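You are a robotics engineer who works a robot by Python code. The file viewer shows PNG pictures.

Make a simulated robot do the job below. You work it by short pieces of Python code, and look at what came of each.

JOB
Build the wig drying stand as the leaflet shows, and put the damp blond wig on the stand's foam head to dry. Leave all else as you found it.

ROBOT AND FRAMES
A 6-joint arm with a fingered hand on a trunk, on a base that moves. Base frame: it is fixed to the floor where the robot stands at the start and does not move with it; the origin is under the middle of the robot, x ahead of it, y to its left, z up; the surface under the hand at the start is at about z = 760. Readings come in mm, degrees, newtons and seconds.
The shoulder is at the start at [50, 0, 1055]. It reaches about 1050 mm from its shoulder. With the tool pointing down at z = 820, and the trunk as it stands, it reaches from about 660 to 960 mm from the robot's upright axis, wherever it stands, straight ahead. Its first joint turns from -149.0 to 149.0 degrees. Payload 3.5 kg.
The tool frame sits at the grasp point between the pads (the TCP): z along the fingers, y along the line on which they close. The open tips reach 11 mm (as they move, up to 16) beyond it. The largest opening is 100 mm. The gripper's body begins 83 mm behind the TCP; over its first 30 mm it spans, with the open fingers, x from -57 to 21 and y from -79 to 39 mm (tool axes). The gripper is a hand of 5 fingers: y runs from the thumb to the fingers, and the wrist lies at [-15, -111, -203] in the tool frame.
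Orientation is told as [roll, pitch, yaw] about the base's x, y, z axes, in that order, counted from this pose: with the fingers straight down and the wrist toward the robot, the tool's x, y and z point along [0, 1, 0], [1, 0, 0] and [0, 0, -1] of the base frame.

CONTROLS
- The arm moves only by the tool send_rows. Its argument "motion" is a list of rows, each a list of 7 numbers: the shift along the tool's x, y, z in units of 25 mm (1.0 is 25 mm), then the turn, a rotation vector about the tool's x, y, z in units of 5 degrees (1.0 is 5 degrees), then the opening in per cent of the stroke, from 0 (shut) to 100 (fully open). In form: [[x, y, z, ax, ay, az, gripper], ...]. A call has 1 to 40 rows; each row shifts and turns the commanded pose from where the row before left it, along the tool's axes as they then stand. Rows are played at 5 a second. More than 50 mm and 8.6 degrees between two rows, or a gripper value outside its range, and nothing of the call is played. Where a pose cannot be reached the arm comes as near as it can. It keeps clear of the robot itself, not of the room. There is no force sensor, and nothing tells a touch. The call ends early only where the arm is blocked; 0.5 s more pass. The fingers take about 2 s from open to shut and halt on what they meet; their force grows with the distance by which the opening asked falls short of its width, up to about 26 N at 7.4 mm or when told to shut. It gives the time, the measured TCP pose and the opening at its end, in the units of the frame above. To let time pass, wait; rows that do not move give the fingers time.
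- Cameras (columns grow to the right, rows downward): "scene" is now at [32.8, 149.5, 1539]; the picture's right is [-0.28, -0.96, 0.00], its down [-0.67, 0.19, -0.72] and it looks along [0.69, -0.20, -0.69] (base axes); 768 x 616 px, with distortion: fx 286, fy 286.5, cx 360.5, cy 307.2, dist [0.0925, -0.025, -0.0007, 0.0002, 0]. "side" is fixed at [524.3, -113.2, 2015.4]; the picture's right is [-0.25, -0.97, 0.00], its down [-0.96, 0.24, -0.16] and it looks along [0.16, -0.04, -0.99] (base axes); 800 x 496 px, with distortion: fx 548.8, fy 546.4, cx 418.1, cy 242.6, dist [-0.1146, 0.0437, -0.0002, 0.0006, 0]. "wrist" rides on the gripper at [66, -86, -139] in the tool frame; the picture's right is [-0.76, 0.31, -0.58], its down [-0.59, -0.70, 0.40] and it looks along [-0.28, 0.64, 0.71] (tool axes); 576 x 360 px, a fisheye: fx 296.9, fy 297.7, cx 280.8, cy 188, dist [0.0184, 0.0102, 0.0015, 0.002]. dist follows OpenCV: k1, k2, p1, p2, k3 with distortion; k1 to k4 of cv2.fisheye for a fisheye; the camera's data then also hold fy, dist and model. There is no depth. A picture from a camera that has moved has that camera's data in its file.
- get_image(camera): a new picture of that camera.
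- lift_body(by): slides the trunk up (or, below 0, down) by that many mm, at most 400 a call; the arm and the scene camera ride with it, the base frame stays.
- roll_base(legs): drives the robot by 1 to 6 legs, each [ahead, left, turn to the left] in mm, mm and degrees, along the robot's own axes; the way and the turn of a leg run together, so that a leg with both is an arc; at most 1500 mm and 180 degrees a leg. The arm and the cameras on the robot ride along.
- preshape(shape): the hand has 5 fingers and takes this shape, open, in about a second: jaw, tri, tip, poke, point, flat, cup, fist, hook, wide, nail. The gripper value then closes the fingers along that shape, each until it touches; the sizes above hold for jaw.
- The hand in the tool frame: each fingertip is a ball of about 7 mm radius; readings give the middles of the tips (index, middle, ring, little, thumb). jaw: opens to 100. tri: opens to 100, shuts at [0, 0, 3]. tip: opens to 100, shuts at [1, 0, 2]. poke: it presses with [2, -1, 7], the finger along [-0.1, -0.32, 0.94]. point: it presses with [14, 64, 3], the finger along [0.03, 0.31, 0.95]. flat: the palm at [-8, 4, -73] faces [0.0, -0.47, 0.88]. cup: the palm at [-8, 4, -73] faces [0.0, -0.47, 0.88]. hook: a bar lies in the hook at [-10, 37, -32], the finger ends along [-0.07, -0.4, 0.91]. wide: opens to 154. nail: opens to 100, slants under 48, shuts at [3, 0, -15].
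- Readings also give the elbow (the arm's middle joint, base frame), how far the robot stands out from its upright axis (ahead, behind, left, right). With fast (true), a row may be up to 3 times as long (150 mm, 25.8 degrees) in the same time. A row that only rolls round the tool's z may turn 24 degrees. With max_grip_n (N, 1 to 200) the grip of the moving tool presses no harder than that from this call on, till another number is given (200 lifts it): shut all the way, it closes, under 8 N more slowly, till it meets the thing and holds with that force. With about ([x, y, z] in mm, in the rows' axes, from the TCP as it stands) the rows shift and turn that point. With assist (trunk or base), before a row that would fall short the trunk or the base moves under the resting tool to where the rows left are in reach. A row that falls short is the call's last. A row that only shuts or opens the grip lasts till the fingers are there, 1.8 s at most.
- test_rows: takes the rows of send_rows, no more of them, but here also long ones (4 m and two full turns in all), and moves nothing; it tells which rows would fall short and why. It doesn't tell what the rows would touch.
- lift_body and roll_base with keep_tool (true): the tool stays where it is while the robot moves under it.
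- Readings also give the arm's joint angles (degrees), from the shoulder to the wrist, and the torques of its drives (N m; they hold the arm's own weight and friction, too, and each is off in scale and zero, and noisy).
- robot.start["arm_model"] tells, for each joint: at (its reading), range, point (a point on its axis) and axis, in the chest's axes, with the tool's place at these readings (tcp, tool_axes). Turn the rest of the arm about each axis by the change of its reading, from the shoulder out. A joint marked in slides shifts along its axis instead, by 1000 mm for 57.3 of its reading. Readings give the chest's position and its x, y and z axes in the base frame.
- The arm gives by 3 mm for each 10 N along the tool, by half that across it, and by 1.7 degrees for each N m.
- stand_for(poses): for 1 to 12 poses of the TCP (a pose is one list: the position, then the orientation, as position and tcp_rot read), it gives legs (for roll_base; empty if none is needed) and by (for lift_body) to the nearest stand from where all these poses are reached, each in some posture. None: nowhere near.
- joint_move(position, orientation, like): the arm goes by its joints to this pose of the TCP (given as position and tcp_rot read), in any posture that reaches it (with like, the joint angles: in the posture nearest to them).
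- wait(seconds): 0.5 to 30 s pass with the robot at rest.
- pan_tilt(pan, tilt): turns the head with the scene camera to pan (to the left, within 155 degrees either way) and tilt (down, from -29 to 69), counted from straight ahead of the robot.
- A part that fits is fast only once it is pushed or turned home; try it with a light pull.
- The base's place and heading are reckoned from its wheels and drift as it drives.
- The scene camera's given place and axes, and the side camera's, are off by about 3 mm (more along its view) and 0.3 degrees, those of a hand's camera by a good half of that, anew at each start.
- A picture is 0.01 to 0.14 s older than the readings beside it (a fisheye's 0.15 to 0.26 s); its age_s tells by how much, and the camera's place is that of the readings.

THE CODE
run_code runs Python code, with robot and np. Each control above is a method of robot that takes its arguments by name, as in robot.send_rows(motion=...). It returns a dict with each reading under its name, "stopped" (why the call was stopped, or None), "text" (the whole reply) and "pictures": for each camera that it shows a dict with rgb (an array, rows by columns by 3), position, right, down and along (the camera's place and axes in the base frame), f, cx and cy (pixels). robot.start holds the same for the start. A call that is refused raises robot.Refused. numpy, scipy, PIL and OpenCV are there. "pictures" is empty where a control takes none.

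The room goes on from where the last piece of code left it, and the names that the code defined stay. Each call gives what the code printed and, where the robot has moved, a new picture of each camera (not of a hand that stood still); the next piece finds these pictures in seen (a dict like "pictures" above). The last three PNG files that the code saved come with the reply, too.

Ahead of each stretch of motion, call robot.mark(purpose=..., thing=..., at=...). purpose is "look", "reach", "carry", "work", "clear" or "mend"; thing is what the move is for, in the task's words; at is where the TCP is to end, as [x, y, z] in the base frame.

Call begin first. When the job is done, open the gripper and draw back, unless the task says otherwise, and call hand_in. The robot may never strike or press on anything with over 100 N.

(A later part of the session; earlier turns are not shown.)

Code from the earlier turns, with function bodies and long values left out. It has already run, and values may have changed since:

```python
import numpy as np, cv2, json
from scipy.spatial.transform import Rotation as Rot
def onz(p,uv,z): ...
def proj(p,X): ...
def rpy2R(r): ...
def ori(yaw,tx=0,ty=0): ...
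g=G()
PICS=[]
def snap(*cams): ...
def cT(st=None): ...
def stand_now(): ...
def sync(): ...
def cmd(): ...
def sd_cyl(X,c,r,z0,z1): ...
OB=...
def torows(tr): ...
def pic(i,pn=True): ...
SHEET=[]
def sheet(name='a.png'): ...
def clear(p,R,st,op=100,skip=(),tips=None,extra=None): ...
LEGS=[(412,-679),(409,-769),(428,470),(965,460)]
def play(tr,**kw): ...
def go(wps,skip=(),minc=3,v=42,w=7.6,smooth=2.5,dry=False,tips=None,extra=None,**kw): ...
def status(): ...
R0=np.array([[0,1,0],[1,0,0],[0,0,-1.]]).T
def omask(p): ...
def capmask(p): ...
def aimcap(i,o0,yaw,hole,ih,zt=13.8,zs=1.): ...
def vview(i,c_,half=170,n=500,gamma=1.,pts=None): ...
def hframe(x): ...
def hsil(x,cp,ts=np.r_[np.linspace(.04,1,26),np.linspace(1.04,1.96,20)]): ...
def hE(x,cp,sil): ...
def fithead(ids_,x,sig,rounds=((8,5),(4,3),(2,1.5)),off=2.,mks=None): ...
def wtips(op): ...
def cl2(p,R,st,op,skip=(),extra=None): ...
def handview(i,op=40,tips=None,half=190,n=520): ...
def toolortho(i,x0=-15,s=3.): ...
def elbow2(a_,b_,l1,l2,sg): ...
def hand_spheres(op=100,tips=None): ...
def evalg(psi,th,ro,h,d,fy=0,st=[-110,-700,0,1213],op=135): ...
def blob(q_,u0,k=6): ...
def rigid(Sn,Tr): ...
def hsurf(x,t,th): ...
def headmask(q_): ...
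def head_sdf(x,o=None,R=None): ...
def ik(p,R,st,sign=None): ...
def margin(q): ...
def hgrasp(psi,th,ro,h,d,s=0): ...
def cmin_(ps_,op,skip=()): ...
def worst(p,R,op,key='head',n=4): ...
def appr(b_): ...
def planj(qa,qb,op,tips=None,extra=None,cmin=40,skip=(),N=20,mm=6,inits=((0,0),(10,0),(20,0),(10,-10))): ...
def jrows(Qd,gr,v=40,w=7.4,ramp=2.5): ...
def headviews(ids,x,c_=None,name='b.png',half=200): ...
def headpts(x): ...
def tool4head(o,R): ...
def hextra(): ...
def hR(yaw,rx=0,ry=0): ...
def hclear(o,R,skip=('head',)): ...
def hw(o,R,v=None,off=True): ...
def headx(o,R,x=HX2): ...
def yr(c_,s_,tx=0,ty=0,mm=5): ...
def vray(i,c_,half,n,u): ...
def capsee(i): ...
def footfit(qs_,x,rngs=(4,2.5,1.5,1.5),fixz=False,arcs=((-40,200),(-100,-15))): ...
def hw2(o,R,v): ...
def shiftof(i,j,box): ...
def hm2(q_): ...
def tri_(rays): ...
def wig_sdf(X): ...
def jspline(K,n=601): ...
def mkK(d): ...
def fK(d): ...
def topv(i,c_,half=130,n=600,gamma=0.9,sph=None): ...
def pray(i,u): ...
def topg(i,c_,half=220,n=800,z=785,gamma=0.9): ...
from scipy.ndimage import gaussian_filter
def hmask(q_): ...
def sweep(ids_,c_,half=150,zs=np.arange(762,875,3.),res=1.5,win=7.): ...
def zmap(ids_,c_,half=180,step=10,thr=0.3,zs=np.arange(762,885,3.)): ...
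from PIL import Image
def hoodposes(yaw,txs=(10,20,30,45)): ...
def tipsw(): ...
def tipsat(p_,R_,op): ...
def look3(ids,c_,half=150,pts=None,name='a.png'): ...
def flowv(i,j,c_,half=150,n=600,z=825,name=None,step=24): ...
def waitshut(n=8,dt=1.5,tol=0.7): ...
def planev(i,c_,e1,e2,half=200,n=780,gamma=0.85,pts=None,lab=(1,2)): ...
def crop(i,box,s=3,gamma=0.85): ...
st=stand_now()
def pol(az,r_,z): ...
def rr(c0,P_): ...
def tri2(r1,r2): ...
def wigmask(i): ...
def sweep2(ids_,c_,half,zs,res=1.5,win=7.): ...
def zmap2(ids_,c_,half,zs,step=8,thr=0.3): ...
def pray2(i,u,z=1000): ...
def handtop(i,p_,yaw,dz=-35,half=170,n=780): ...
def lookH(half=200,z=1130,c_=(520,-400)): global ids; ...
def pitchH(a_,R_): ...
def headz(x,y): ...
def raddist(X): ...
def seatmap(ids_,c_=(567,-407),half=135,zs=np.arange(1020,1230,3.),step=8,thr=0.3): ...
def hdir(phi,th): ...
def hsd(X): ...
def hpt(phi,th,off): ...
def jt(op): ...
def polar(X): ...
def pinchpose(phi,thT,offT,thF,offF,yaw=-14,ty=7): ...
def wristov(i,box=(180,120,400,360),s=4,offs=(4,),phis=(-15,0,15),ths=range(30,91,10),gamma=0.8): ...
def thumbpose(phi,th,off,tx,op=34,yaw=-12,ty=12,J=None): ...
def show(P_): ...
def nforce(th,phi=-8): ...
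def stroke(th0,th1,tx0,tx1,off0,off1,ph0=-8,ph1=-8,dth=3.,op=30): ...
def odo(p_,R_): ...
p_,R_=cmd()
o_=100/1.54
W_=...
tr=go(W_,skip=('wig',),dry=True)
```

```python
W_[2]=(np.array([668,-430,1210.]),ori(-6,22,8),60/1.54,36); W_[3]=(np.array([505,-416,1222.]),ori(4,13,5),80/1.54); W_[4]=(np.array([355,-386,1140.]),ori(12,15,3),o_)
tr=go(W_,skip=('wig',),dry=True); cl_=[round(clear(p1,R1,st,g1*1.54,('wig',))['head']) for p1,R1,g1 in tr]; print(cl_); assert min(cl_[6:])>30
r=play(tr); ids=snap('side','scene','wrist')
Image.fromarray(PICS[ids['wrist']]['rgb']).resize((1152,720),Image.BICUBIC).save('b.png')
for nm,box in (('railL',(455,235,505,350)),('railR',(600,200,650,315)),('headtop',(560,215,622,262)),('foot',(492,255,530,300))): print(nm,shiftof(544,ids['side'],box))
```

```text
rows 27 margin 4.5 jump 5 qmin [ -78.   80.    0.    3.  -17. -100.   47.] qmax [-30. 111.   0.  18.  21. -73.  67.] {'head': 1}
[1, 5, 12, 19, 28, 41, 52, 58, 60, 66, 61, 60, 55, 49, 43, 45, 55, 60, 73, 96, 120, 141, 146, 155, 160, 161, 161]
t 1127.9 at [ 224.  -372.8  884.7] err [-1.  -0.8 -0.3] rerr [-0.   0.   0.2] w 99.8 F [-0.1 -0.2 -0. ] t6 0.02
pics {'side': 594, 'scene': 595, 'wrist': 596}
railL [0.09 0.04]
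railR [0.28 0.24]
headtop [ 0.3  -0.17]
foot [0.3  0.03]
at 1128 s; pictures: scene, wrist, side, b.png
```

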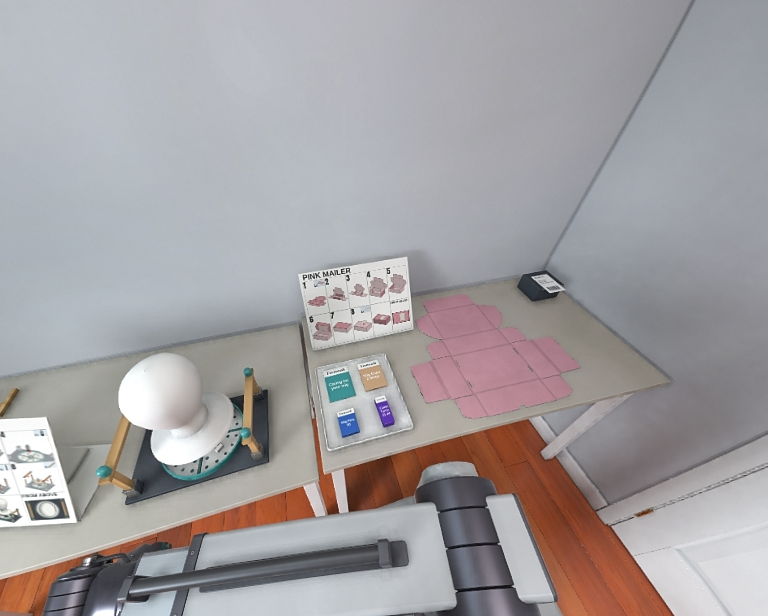

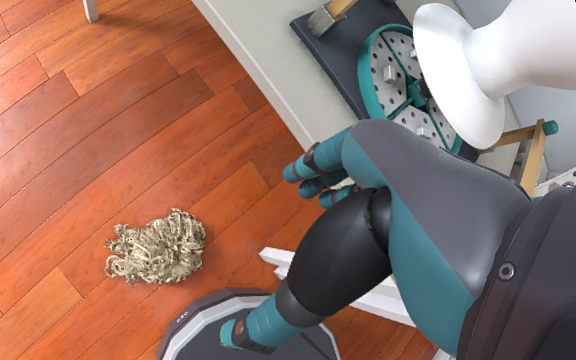

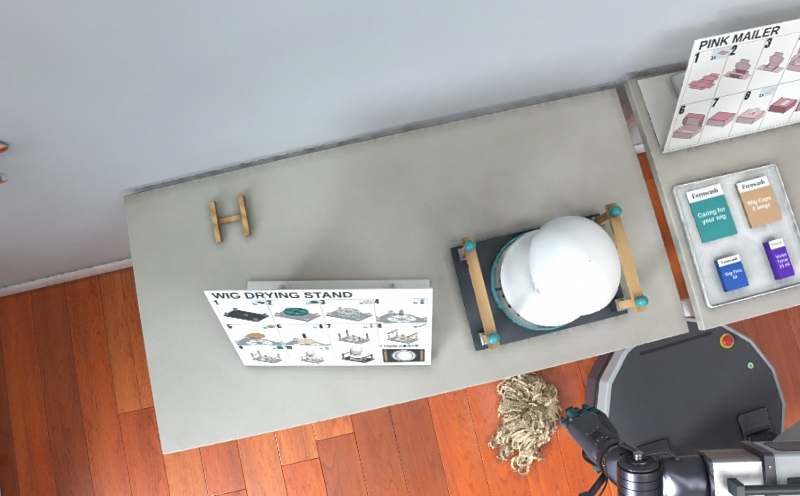

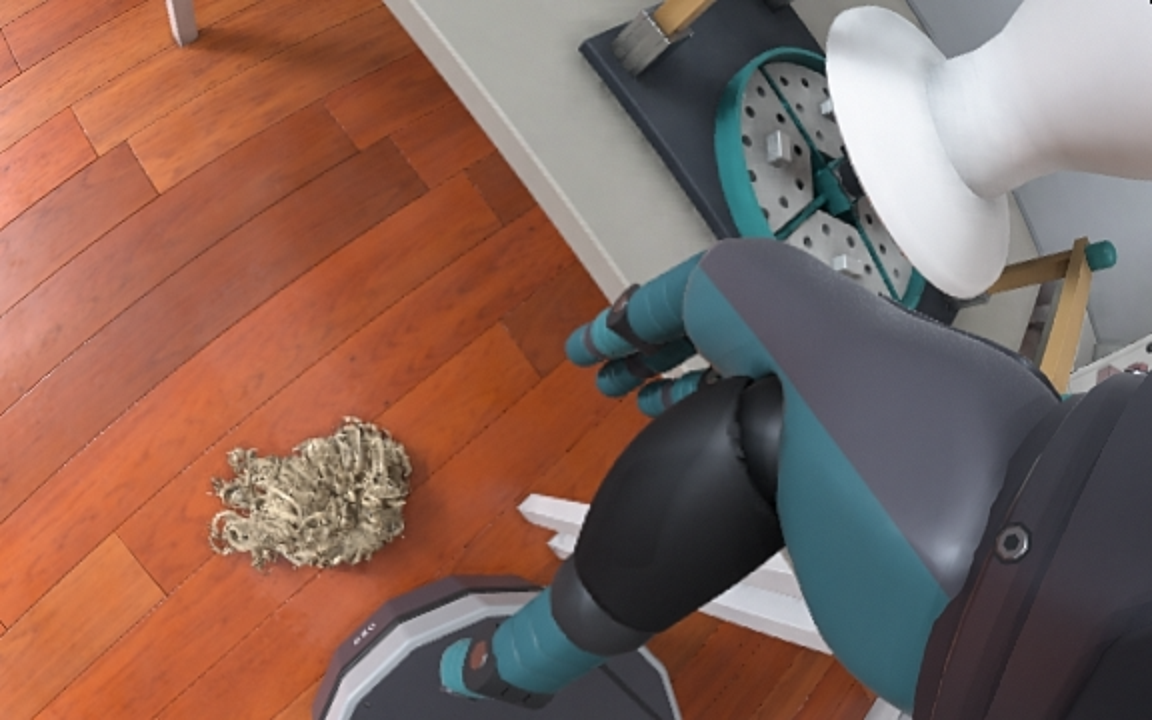

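```python
OB['floor']=lambda X:X[:,2].copy()
OB['legs']=lambda X:np.minimum.reduce([sd_cyl(X,l_,32,0,740) for l_ in LEGS])
def lift(by,**kw):
    r=robot.lift_body(by=by,**kw); g.last=r; sync(); print('lift',by,r['stopped'],np.round(stand_now(),1)); status(); return r
r=lift(-400); snap('wrist'); r=lift(-200); st=stand_now()
ids=snap('side','wrist')
Image.fromarray(PICS[ids['wrist']]['rgb']).resize((1728,1080),Image.BICUBIC).save('b.png')
SHEET.clear(); SHEET.append(topg(ids['side'],(150,-400),220,780,z=50,gamma=1.1)); SHEET.append(topg(ids['wrist'],(150,-400),220,780,z=50,gamma=1.1)); sheet('a.png')
```

```text
lift -400 None [  45.6 -911.3    0.7  813.3]
t 1133.2 at [ 225.8 -372.8  486.1] err [0. 0. 0.] rerr [0. 0. 0.] w 99.8 F [-0.3 -0.8  1.4] t6 0.03
pics {'wrist': 597}
lift -200 None [  45.6 -911.9    0.7  611.9]
t 1136.3 at [ 225.7 -375.3  285.6] err [0. 0. 0.] rerr [0. 0. 0.] w 99.8 F [-0.2 -0.7  1.3] t6 0.04
pics {'side': 598, 'wrist': 599}
at 1136 s; pictures: scene, wrist, side, b.png, a.png
```

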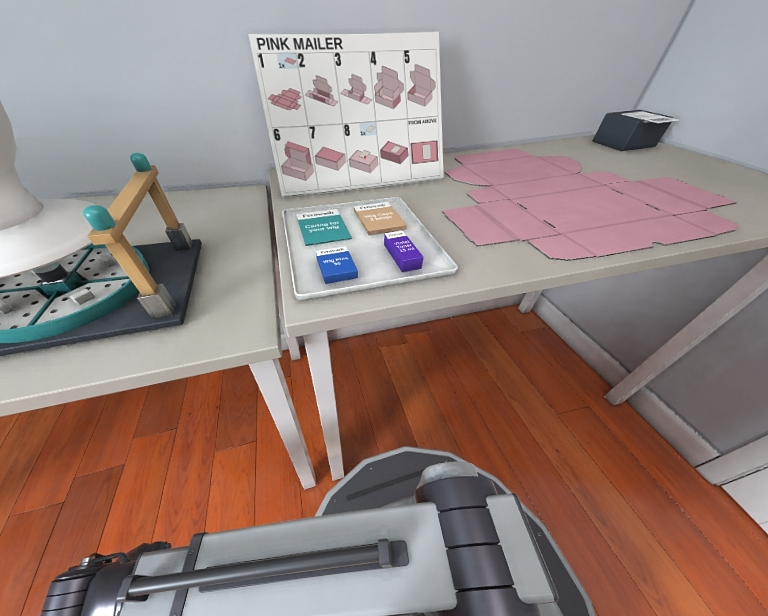

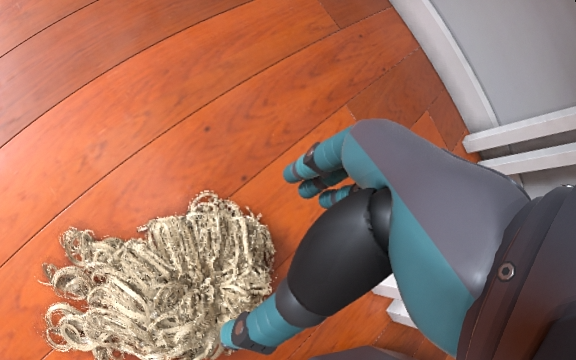

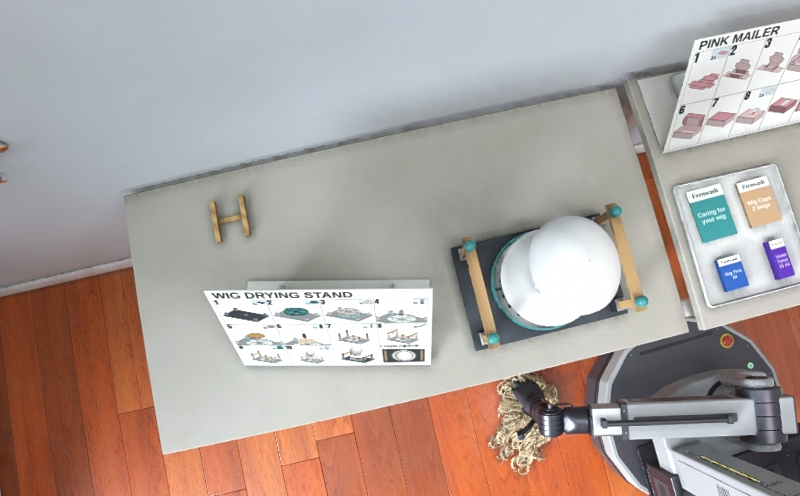

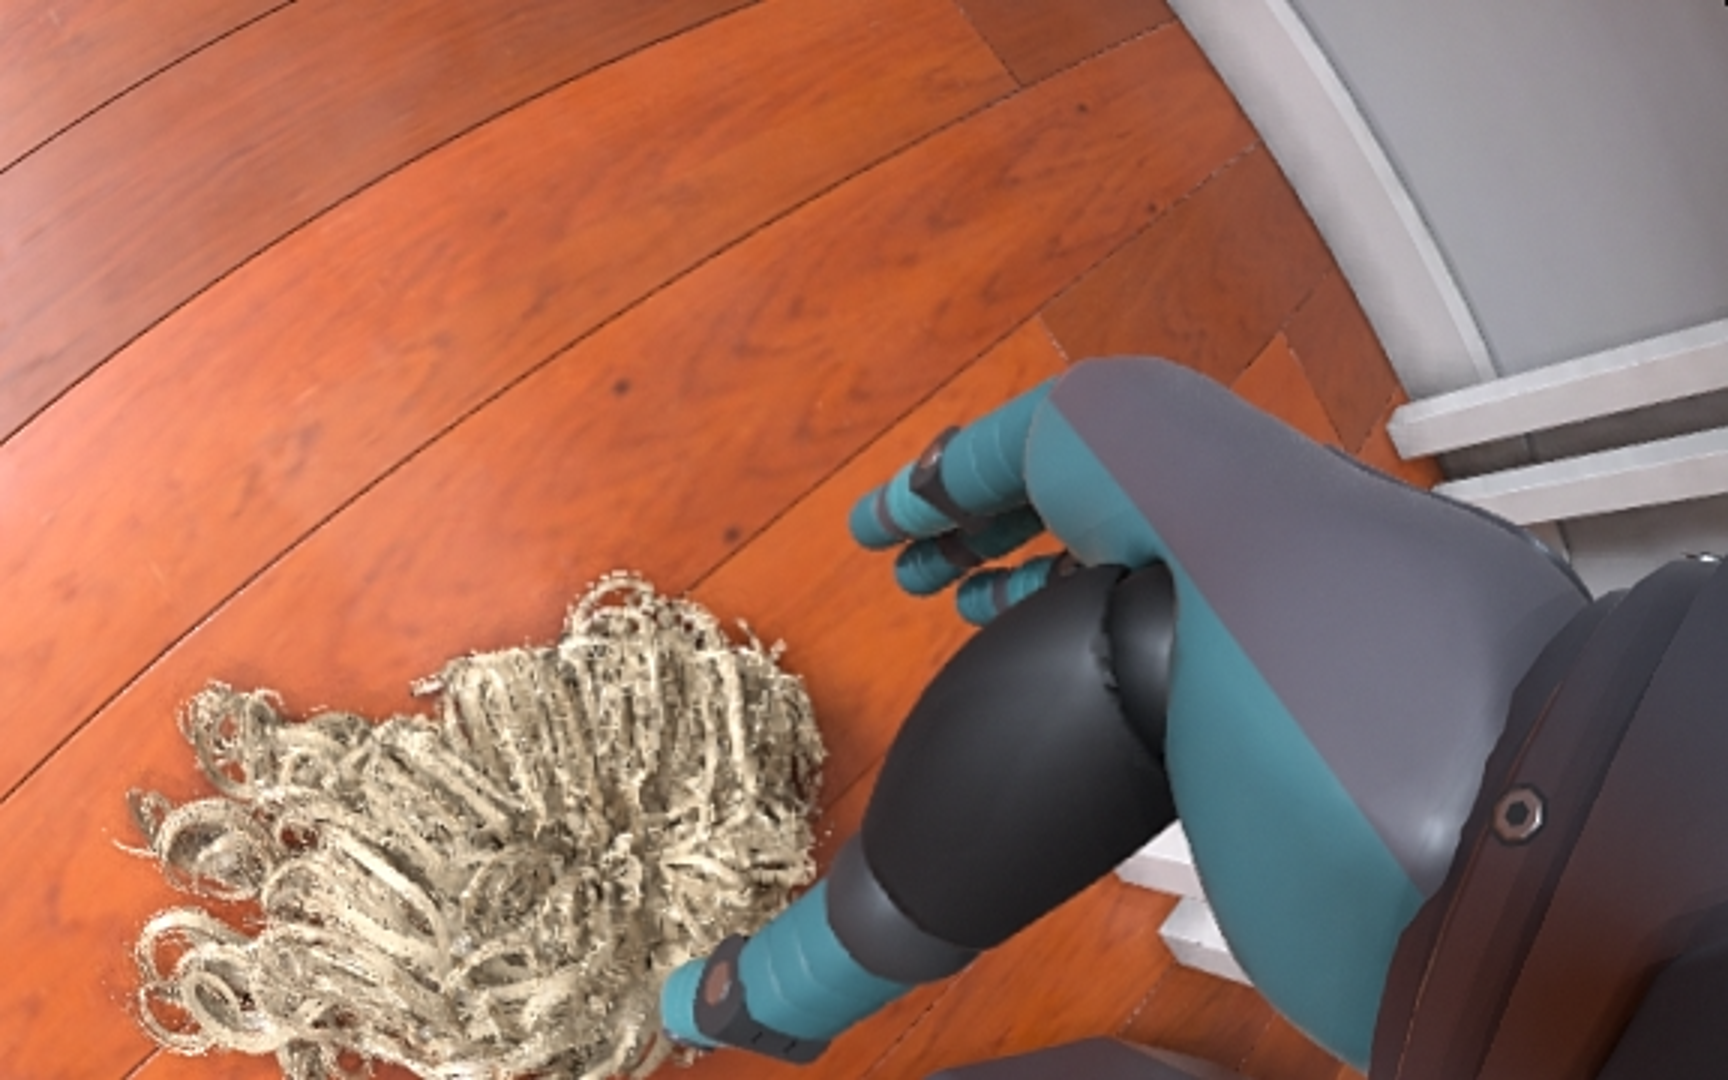

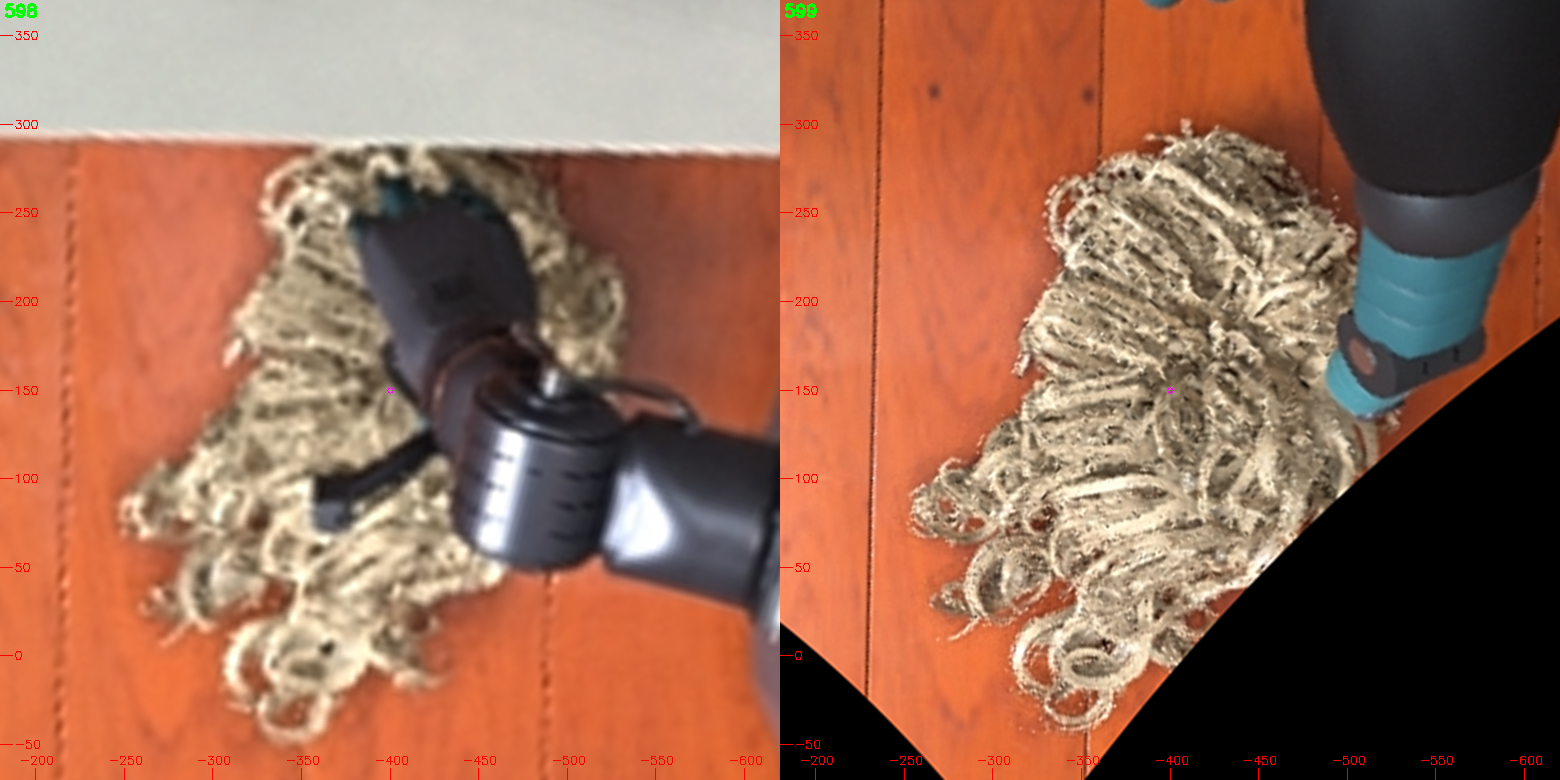

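```python
def hmask2(q_):
    return hmask(q_)
def zmap3(ids_,c_,half,zs,step=8,thr=0.3,res=1.5,win=7.,blur=1.3):
    n=int(2*half/res); t=np.linspace(half,-half,n); Xg,Yg=np.meshgrid(t,t,indexing='ij'); qs=[pic(i) for i in ids_]; G=[]
    for q_ in qs:
        d=np.linalg.norm(np.array(q_['position'])-[c_[0],c_[1],np.mean(zs)]); s=max(0.3,blur/(d/q_['f'])); gr=q_['rgb'].astype(np.float32).mean(2); G.append((gaussian_filter(gr,s)-gaussian_filter(gr,s*5+1),hmask(q_)))
    S=[]
    for z in zs:
        P=np.stack([c_[0]+Xg,c_[1]+Yg,0*Xg+z],-1).reshape(-1,3); W=[]
        for q_,(gr,m) in zip(qs,G):
            u=proj(q_,P).reshape(n,n,2).astype(np.float32); W.append((cv2.remap(gr,u[...,0],u[...,1],cv2.INTER_LINEAR),cv2.remap(m,u[...,0],u[...,1],cv2.INTER_LINEAR)))
        sc=0;k=0
        for a_ in range(len(W)):
            for b_ in range(a_):
                m=W[a_][1]*W[b_][1]; A,B=W[a_][0]*m,W[b_][0]*m; f=lambda v:gaussian_filter(v,win/res); sc=sc+f(A*B)/np.sqrt((f(A*A)+3)*(f(B*B)+3))*f(m); k+=1
        S.append(sc/k)
    S=gaussian_filter(np.array(S),(0.8,1,1)); Z,Cf=zs[S.argmax(0)],S.max(0)
    k=np.arange(4,len(t),step); print('      '+' '.join('%4d'%(c_[1]+t[j]) for j in k))
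    for i in k: print('%5d '%(c_[0]+t[i])+' '.join('%4d'%Z[i,j] if Cf[i,j]>thr else '   .' for j in k))
    return Z,Cf,t
print([np.round(pic(i)['position']) for i in (594,596,597,599)])
_=zmap3((594,596,597,599),(140,-400),175,np.arange(0,150,3.),step=10,thr=0.25,blur=1.8,win=8.)
SHEET.clear(); SHEET.append(topg(597,(150,-400),200,780,z=50,gamma=1.1)); SHEET.append(topg(593,(150,-400),200,780,z=50,gamma=1.1)); sheet('a.png')
Image.fromarray(crop(599,(30,170,300,360),6,1.2)).save('b.png')
```

```text
[array([ 523., -112., 2012.]), array([ 179., -317., 1047.]), array([ 182., -319.,  647.]), array([ 181., -319.,  448.])]
      -231 -246 -261 -276 -291 -306 -321 -336 -351 -366 -381 -396 -412 -427 -442 -457 -472 -487 -502 -517 -532 -547 -562
  308    .    .    .    .    .    .    .    .    .    .    .    .    .    .    .    .    .    .    .    .    .    .    .
  293    .    .    .    .    .    .    .    .    .    .    .    .    .    .    .    .    .    .    .    .    .    .    .
  278    .    .    .    .    .    .    .    .    .   18    .   39   48   51    .   30   18    .    .    .    .    .    .
  263    .    .    .    .    .    .    .    .   36   30   33   42   51   54   51   39   24    .    .    .    .    .    .
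  248    .    .    .    .    .    .    .    .   33   39   39   39   57   60   57   54   54   54    .    .    .    .    .
  233    .    .    .    .    .    .    .    .   33   33   36   45   36   60   57   57   69   60   51    .    .    .    .
  218    .    .    .    .    .    .    .   87   30   27   36   48   54   60   57   69   72   63   51    .    .    .    .
  203    .    .    .    .    .    .    .   36   30   36   39    .   54   54   66   63   96   69    .    .    .    .    .
  188    .    .    .    .    .    .   33   21   45   33   33    .   51   57   57   57   48   54   66    .    .    .    .
  173    .    .    .    .    .    .   24   24   36   30   27   39   36   60   57   54   51   45   27    .    .    .    .
  158    .    .    .    .    .    .    .   21   21   33   33   45   33   72   66   63   51   42   21    .    .    .    .
  143    .    .    .    .    .    .   33   21   21   33   54   51   75   69   75   66   51   48   48    .    .    .    .
  127    .    .    .    .    .    .   30   27   24   66   63  102   87   75   90   84   81   63   51    .    .    .    .
  112    .    .    .    .   42   39   33   27   51   60   66   93   90   84   87   84   78   69   57    .    .    .    .
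   97    .    .    .   30   30   39   36   39   51   63   66   66   87   81   87   81   75   66    .    .    .    .    .
   82    .    .   27   27   27   36   39   39   45   69   63   63   75   81   84   78   69    .    .    .    .    .    .
   67    .    .    .    .   21   30   36   36   33   42   54   60   66   75   72   66    .    .    .    .    .    .    .
   52    .    .    .    .   36   21   15   24    0   60   57   54   60   57   57   45    .    .    .    .    .    .    .
   37    .    .    .    .   33   18    9    3   72   60   57   54   51   39   27    9    .    .    .    .    .    .    .
   22    .    .    .    .   21    0    .   63   54   54   66   48   36   21    .    .    .    .    .    .    .    .    .
    7    .    .    .    .    .    .   42   45   42   42   48   42    .    .    .    .    .    .    .    .    .    .    .
   -7    .    .    .    .    .    .   21   27   39   39   27   21   15    .    .    .    .    .    .    .    .    .    .
  -22    .    .    .    .    .    .    .    0   30   33    0    .    .    .    .    .    .    .    .    .    .    .    .
at 1136 s; pictures: a.png, b.png
```

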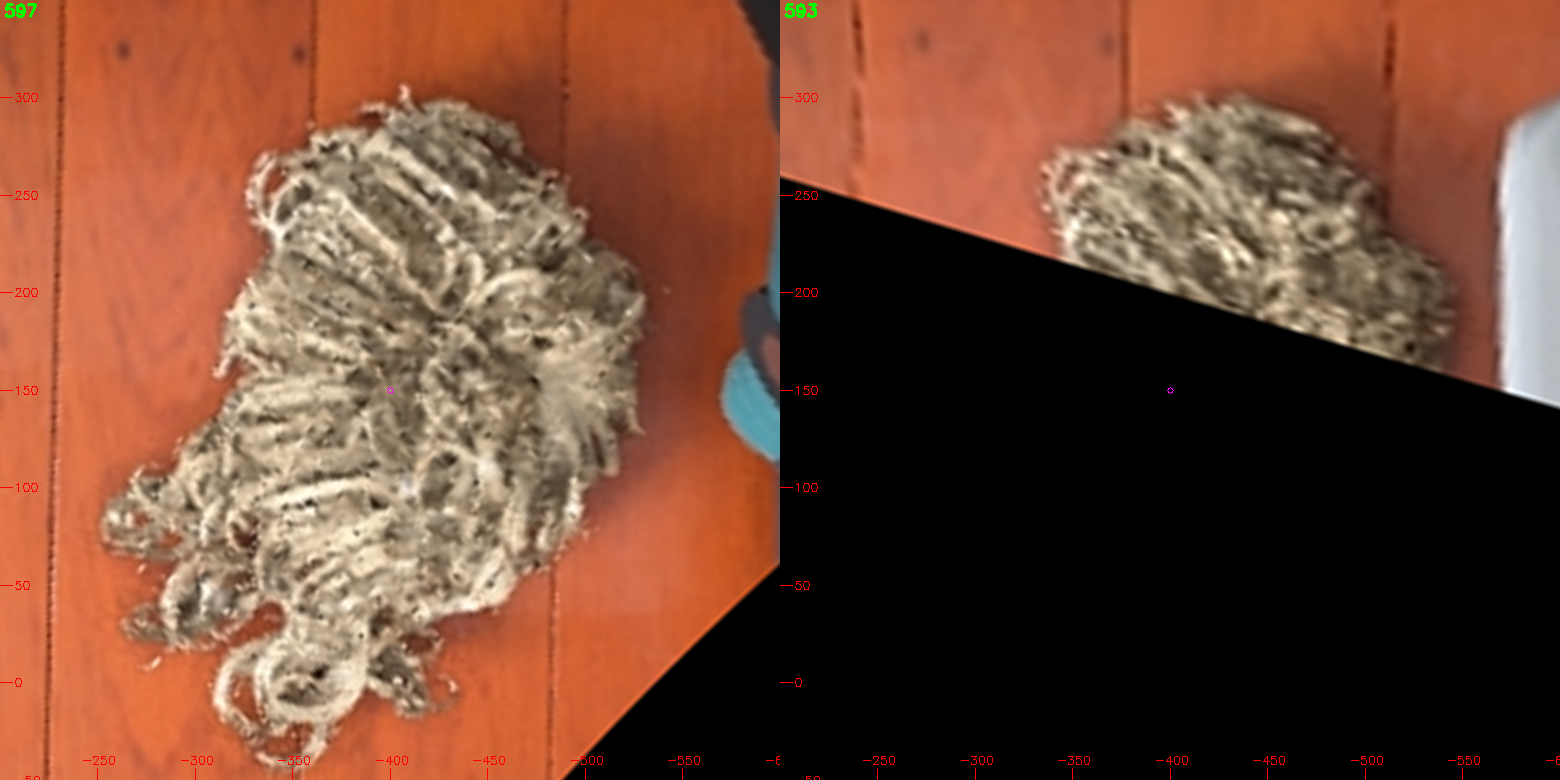

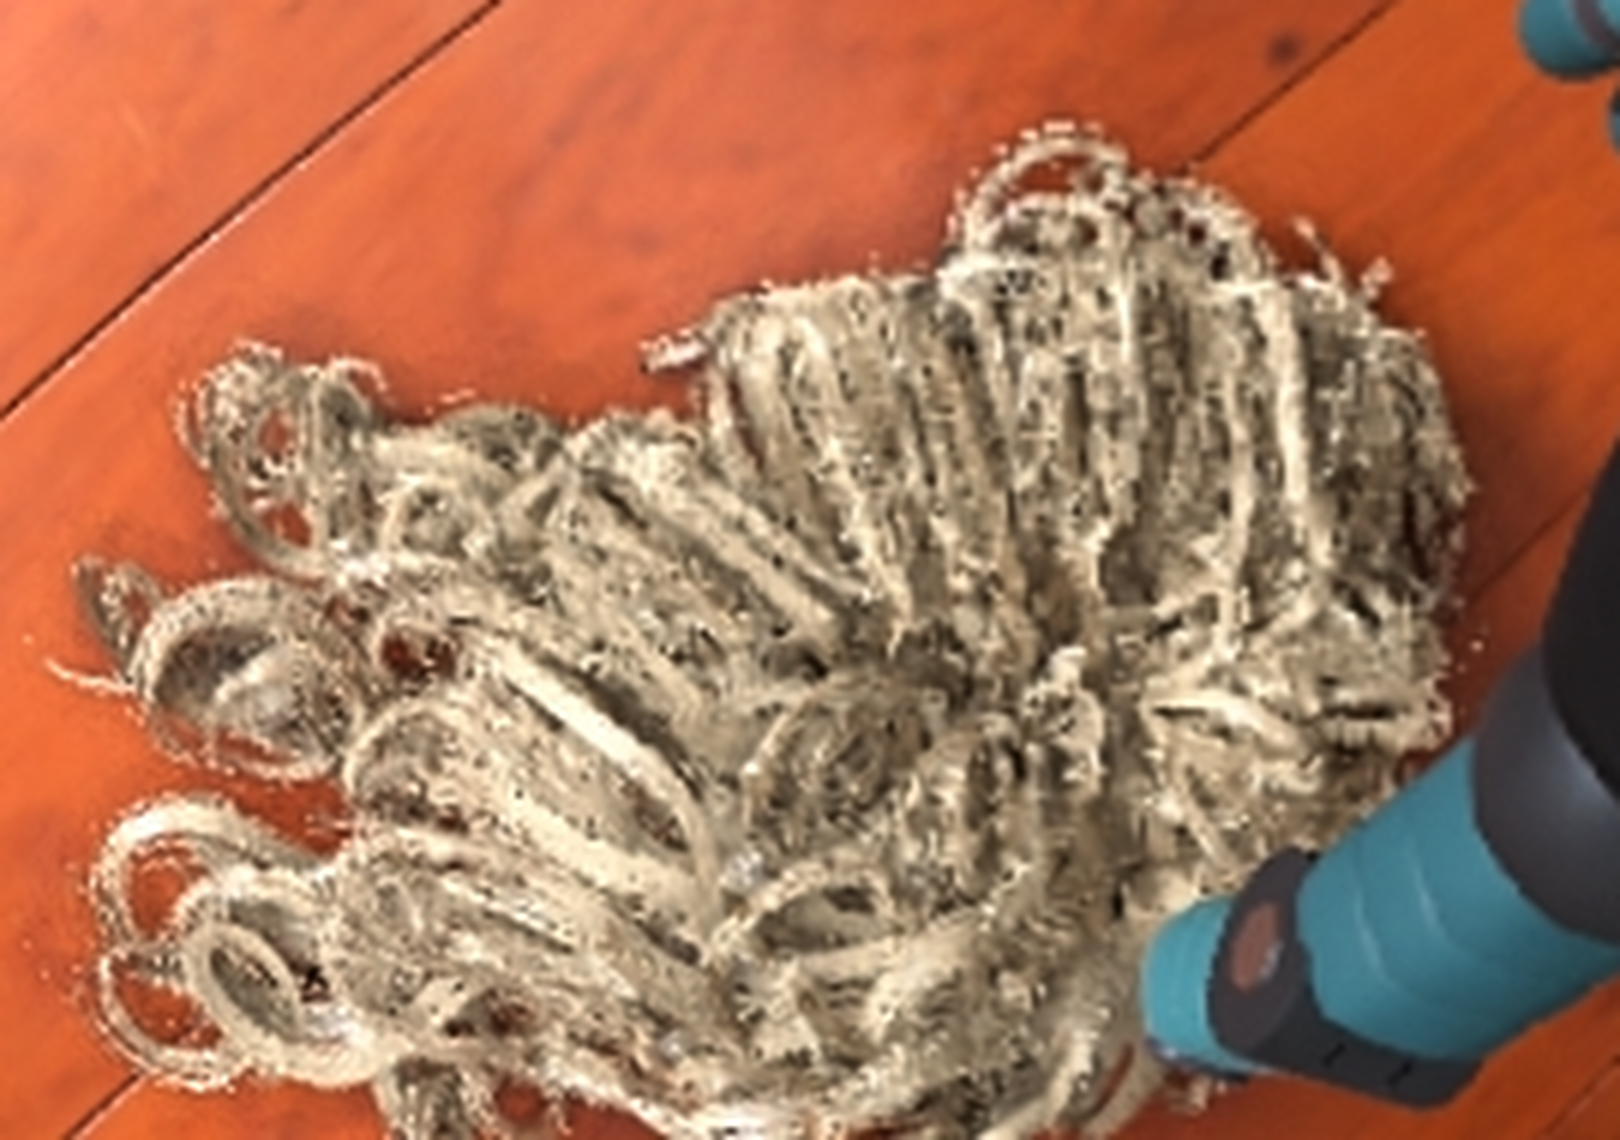

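```python
RF=ori(42,8,0); pF=np.array([250,-423,27.])
robot.mark(purpose='mend',thing='wig',at=[250,-423,27])
trF=go([(pF+[0,0,110],RF,96/1.54,30),(pF,RF,96/1.54,15)],skip=('wig',),dry=True)
print(robot.test_rows(motion=torows(trF))['text'][:400]); print(tipsat(pF,RF,96))
```

```text
rows 17 margin 8.7 jump 6 qmin [-77.  50.   0.   2. -34. -72.  53.] qmax [-75.  79.   0.   5. -14. -29.  66.] {'floor': 8}
every row is in reach
fingertips at the last pose, as now bent (base frame): [[291.0, -399.0, 18.0], [304.0, -411.0, 13.0], [317.0, -422.0, 17.0], [326.0, -434.0, 39.0], [214.0, -482.0, 30.0]]
[[ 285. -383.   19.]
 [ 298. -396.   15.]
 [ 309. -407.   19.]
 [ 318. -419.   40.]
 [ 208. -460.   32.]]
at 1136 s; pictures: scene, wrist, side
```

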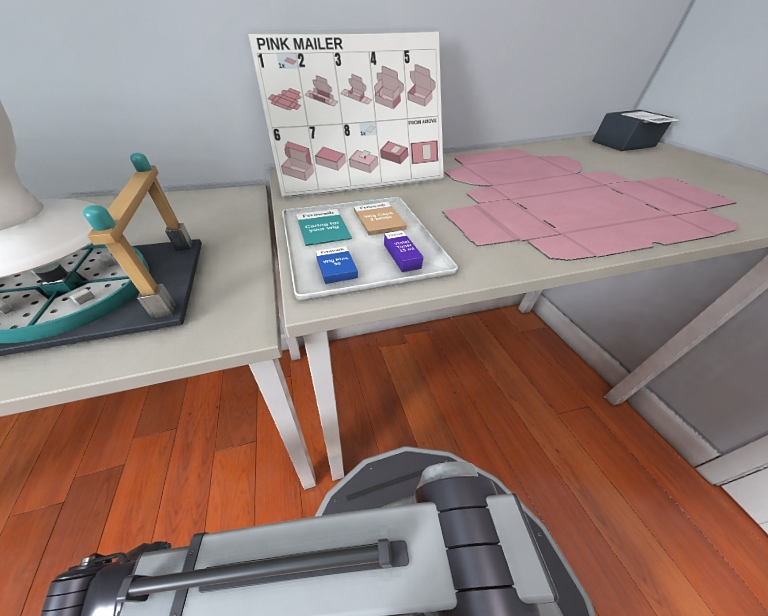

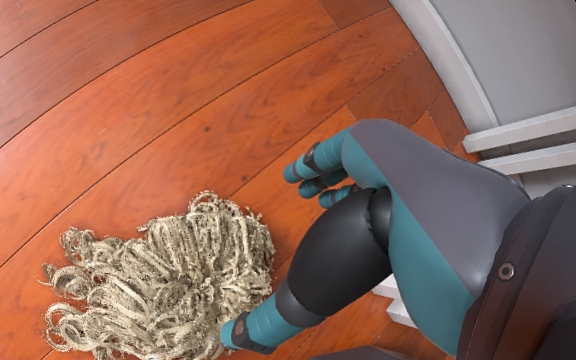

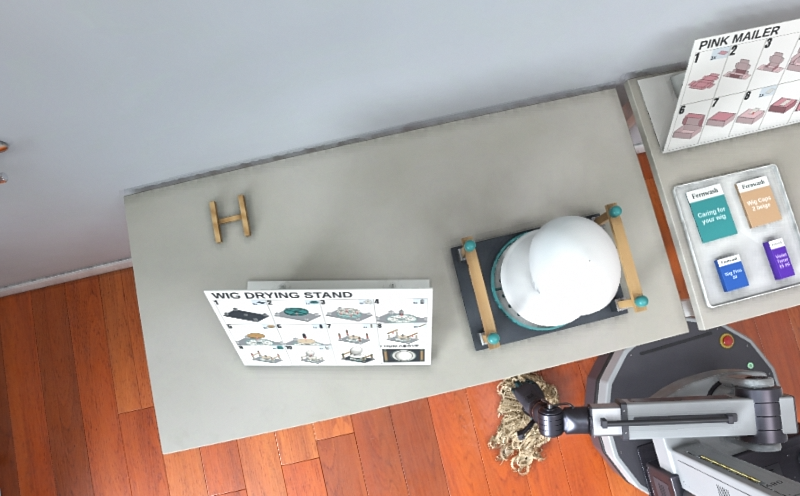

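```python
r=go([(pF+[0,0,100],RF,96/1.54,30)],skip=('wig',))
ids=snap('side','wrist'); iw=ids['wrist']
Image.fromarray(PICS[iw]['rgb']).resize((1728,1080),Image.BICUBIC).save('b.png')
_=zmap3((597,599,iw),(220,-420),105,np.arange(0,120,2.),step=7,thr=0.25,blur=1.0,win=6.,res=1.2)
SHEET.clear(); SHEET.append(planev(599,(220,-420,45),(0,-1,0),(1,0,0),130,780,1.2,pts=tipsat(pF,RF,96),lab=(1,0))); SHEET.append(planev(iw,(220,-420,45),(0,-1,0),(1,0,0),130,780,1.2,pts=tipsat(pF,RF,96),lab=(1,0))); sheet('a.png')
```

```text
rows 10 margin 10.0 jump 6 qmin [-77.  58.   0.   2. -27. -72.  53.] qmax [-75.  79.   0.   3. -14. -37.  66.] {}
t 1138.7 at [ 248.9 -422.6  126.9] err [-1.1  0.4 -0.1] rerr [-0.28  0.02 -0.27] w 96.2 F [ 1.3  1.8 -6.1] t6 0.04
pics {'side': 600, 'wrist': 601}
      -319 -328 -336 -345 -353 -362 -370 -378 -387 -395 -404 -412 -421 -429 -438 -446 -455 -463 -471 -480 -488 -497 -505 -514 -522
  320    .    .    .    .    .    .    .    .    .    .    .    .    .    .    .    .    .    .    .    .    .    .    .    .    .
  311    .    .    .    .    .    .    .    .    .    .    .    .    .    .    .    .    .    .    .    .    .    .    .    .    .
  303    .    .    .    .    .    .    .    .    .    .    .    .    .   10    .    .    .    .    .    .    .    .    .    .    .
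  294    .    .    .    .    .    .    .    .    .    .    .   36   32   18    .   36    .    .    .    .    .    .    .    .    .
  286    .    .    .    .    .    .    .   28   32   36   40   40   38   42   44   40   36   32   24    .    .    .    .    .    .
  277    .    .    .    .    .    .   28   32   38   40   44   44   44   48   46   44   40   32   16    .    .    .    .    .    .
  269    .    .    .    .    0    0   18   10   40   42   50   52   54   52   50   48   44   32   22   20    .    .    .    .    .
  261    .    .    .    .   34   32   26   20   14   40   52   56   58   56   56   54   50   32   28    .    .    .    .    .    .
  252    .    .    .    .   36   38   36   32   30   44   52   58   60   58   60   58   56   58   30    .    .    .    .    .    .
  244    .    .   12   14    0   38   38   42   46   50   54   58   62   60   58   60   60   62   60    .    .    .    .    .    .
  235    .    .   24   32   36    .   60   34   30   62   54   64   66   62   58   60   62   64    .    .    .   46    .    .    .
  227    .    .    .   32   32    8   34   38   38   64   40   32   72   60   60   54   64    .    .    .   58   50   42    .    .
  218    .    .    .   32   30   24   28   42   46   48   50   48   50   54   58   58   64   70   68   62   56   52    .    .    .
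  210    .    .    .   32   32   34   32   38   46   46   50   50   44   48   52   60   72   76   74   68   60    .    .    .    .
  201    .   26   28   38   38   40   40   38   38   40   46   48   40   42   48   62   68   78   76   70    .    .    .    .    .
  193   24   28   30   32   38   18   16   40   44   44   46   44   40   40   56   60   62   68   72    .    .    .    .    .    .
  185   24   28   30   32   28   18   18   40   42   58   36   40   40   52   58   56   60   62   64   62    .    .    .    .    .
  176   26   28   30   34   34   30    0    0   46   38   34   38   42   76   56   50   54   62   60   56    .    .    .    .    .
  168    .   28   30   34   38   38   30   40   44   42   38   40   44   50   54   50   54   60   62   54    .    .    .    .    .
  159    .   28   30   36   40   44   44   44   44   40   40   44   54   56   60   54   52   50   56    0    .    .    .    .    .
  151    .   32   34   42   46   48   46   44   46   40   54   64   62   60   62   60   58   56   52    .    .    .    .    .    .
  142   36   36   48   50   42   42   44   48   60   58   58   60   62   62   64   64   60   56    .    .    .    .    .    .    .
  134   36   38   52   54   40   44   48   52   58   60   60   60   62   66   76   76   72   64   80   76    .    .    .    .    .
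  125   32   34   42   44   48   46   48   50   56   62   62   62   80   76   80   82   78   68    .   78   70    .    .    .    .
  117   32   32   36   42   46   44   46   50   90   64   66   82   82   74   78   86   82    .    .   78   72    .    .    .    .
at 1139 s; pictures: scene, wrist, side, b.png, a.png
```

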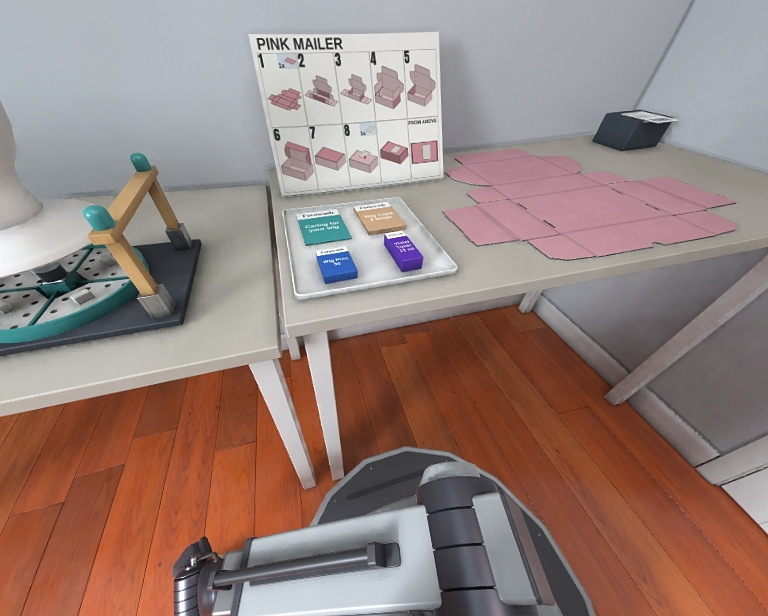

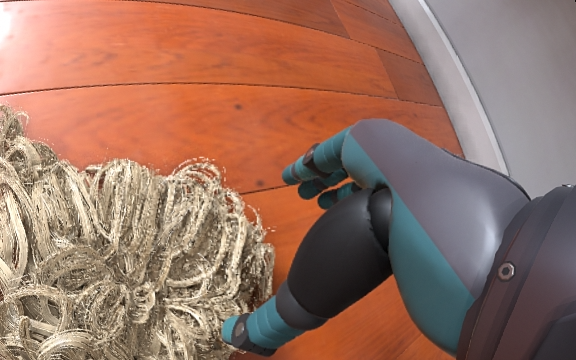

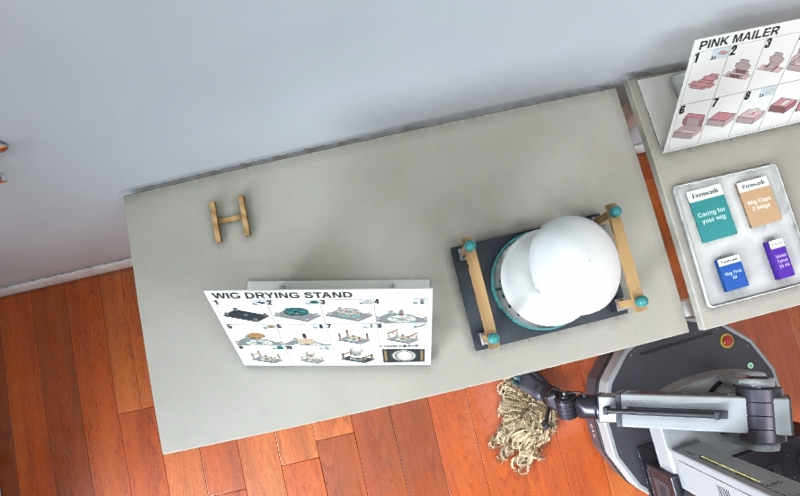

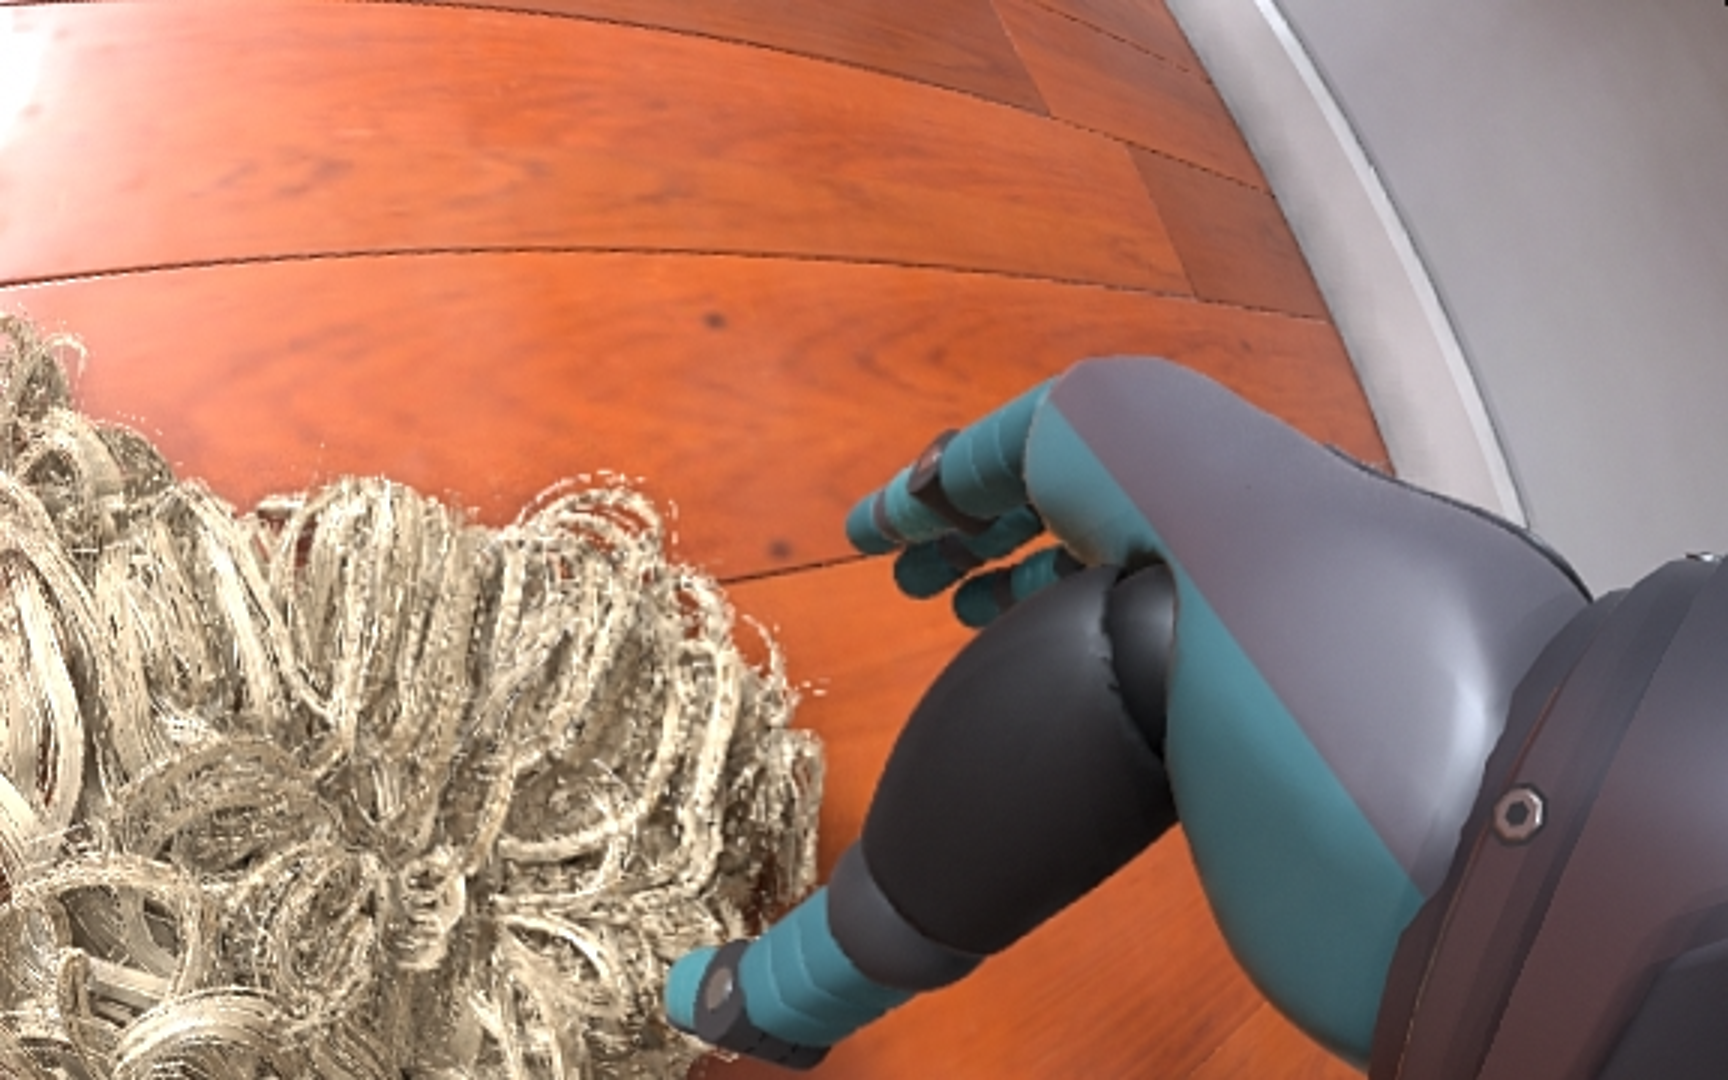

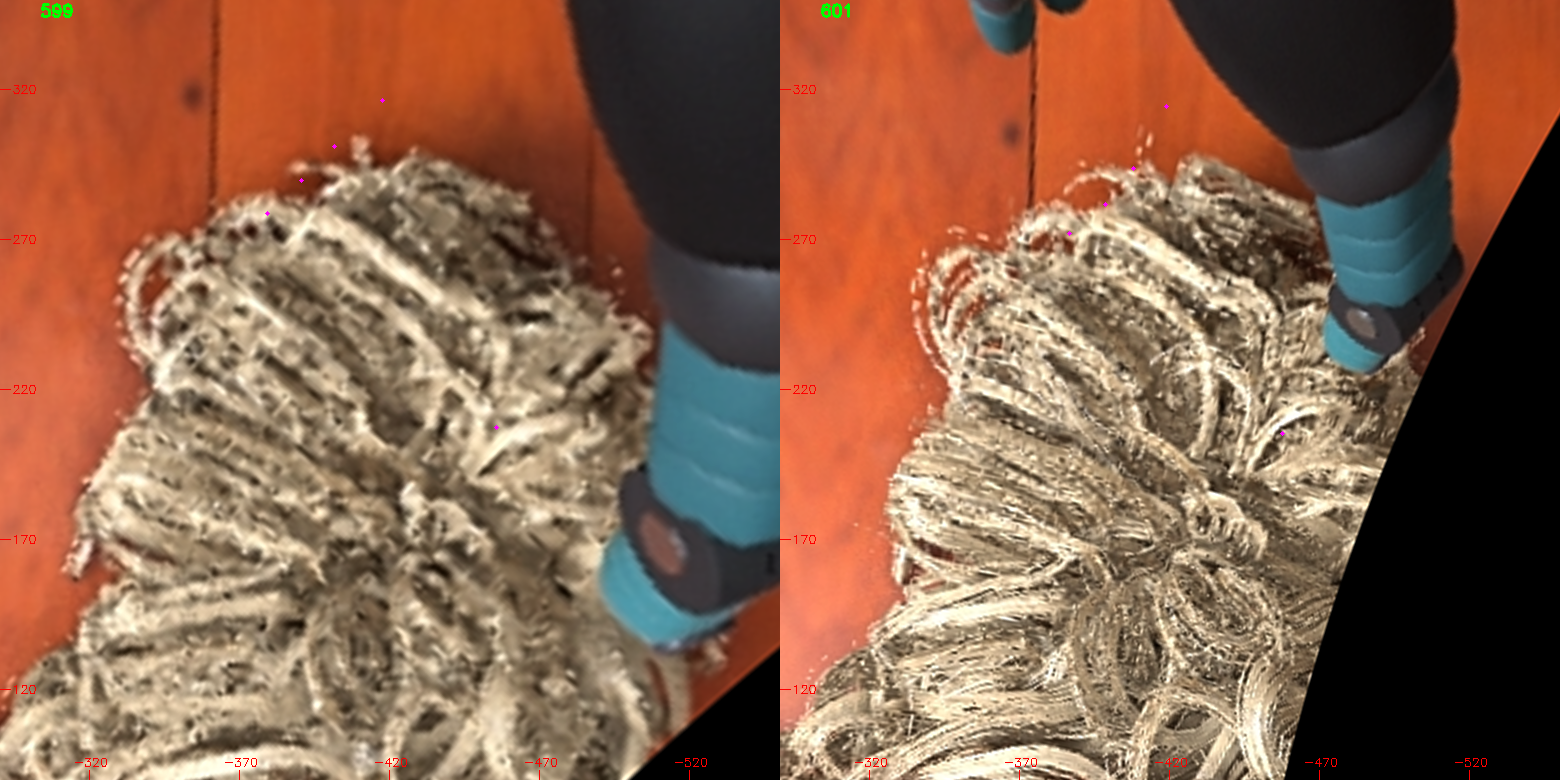

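```python
pF=np.array([251,-423,27.])
r=go([(pF+[0,0,25],RF,96/1.54,20),(pF,RF,96/1.54,9)],skip=('wig',)); print(tipsw().round(0).tolist())
ids=snap('side','wrist'); iw=ids['wrist']
Image.fromarray(PICS[iw]['rgb']).resize((1728,1080),Image.BICUBIC).save('b.png')
```

```text
rows 11 margin 11.1 jump 2 qmin [-75.  50.   0.   2. -34. -37.  53.] qmax [-75.  58.   0.   5. -27. -29.  61.] {'floor': 8}
t 1141.1 at [ 250.3 -422.2   24.8] err [-0.7  0.8 -2.2] rerr [-0.28  0.02 -0.27] w 96.3 F [ 0.3  0.7 -5.3] t6 0.05
[[286.0, -382.0, 18.0], [298.0, -394.0, 14.0], [310.0, -406.0, 18.0], [320.0, -418.0, 37.0], [209.0, -460.0, 30.0]]
pics {'side': 602, 'wrist': 603}
at 1141 s; pictures: scene, wrist, side, b.png
```

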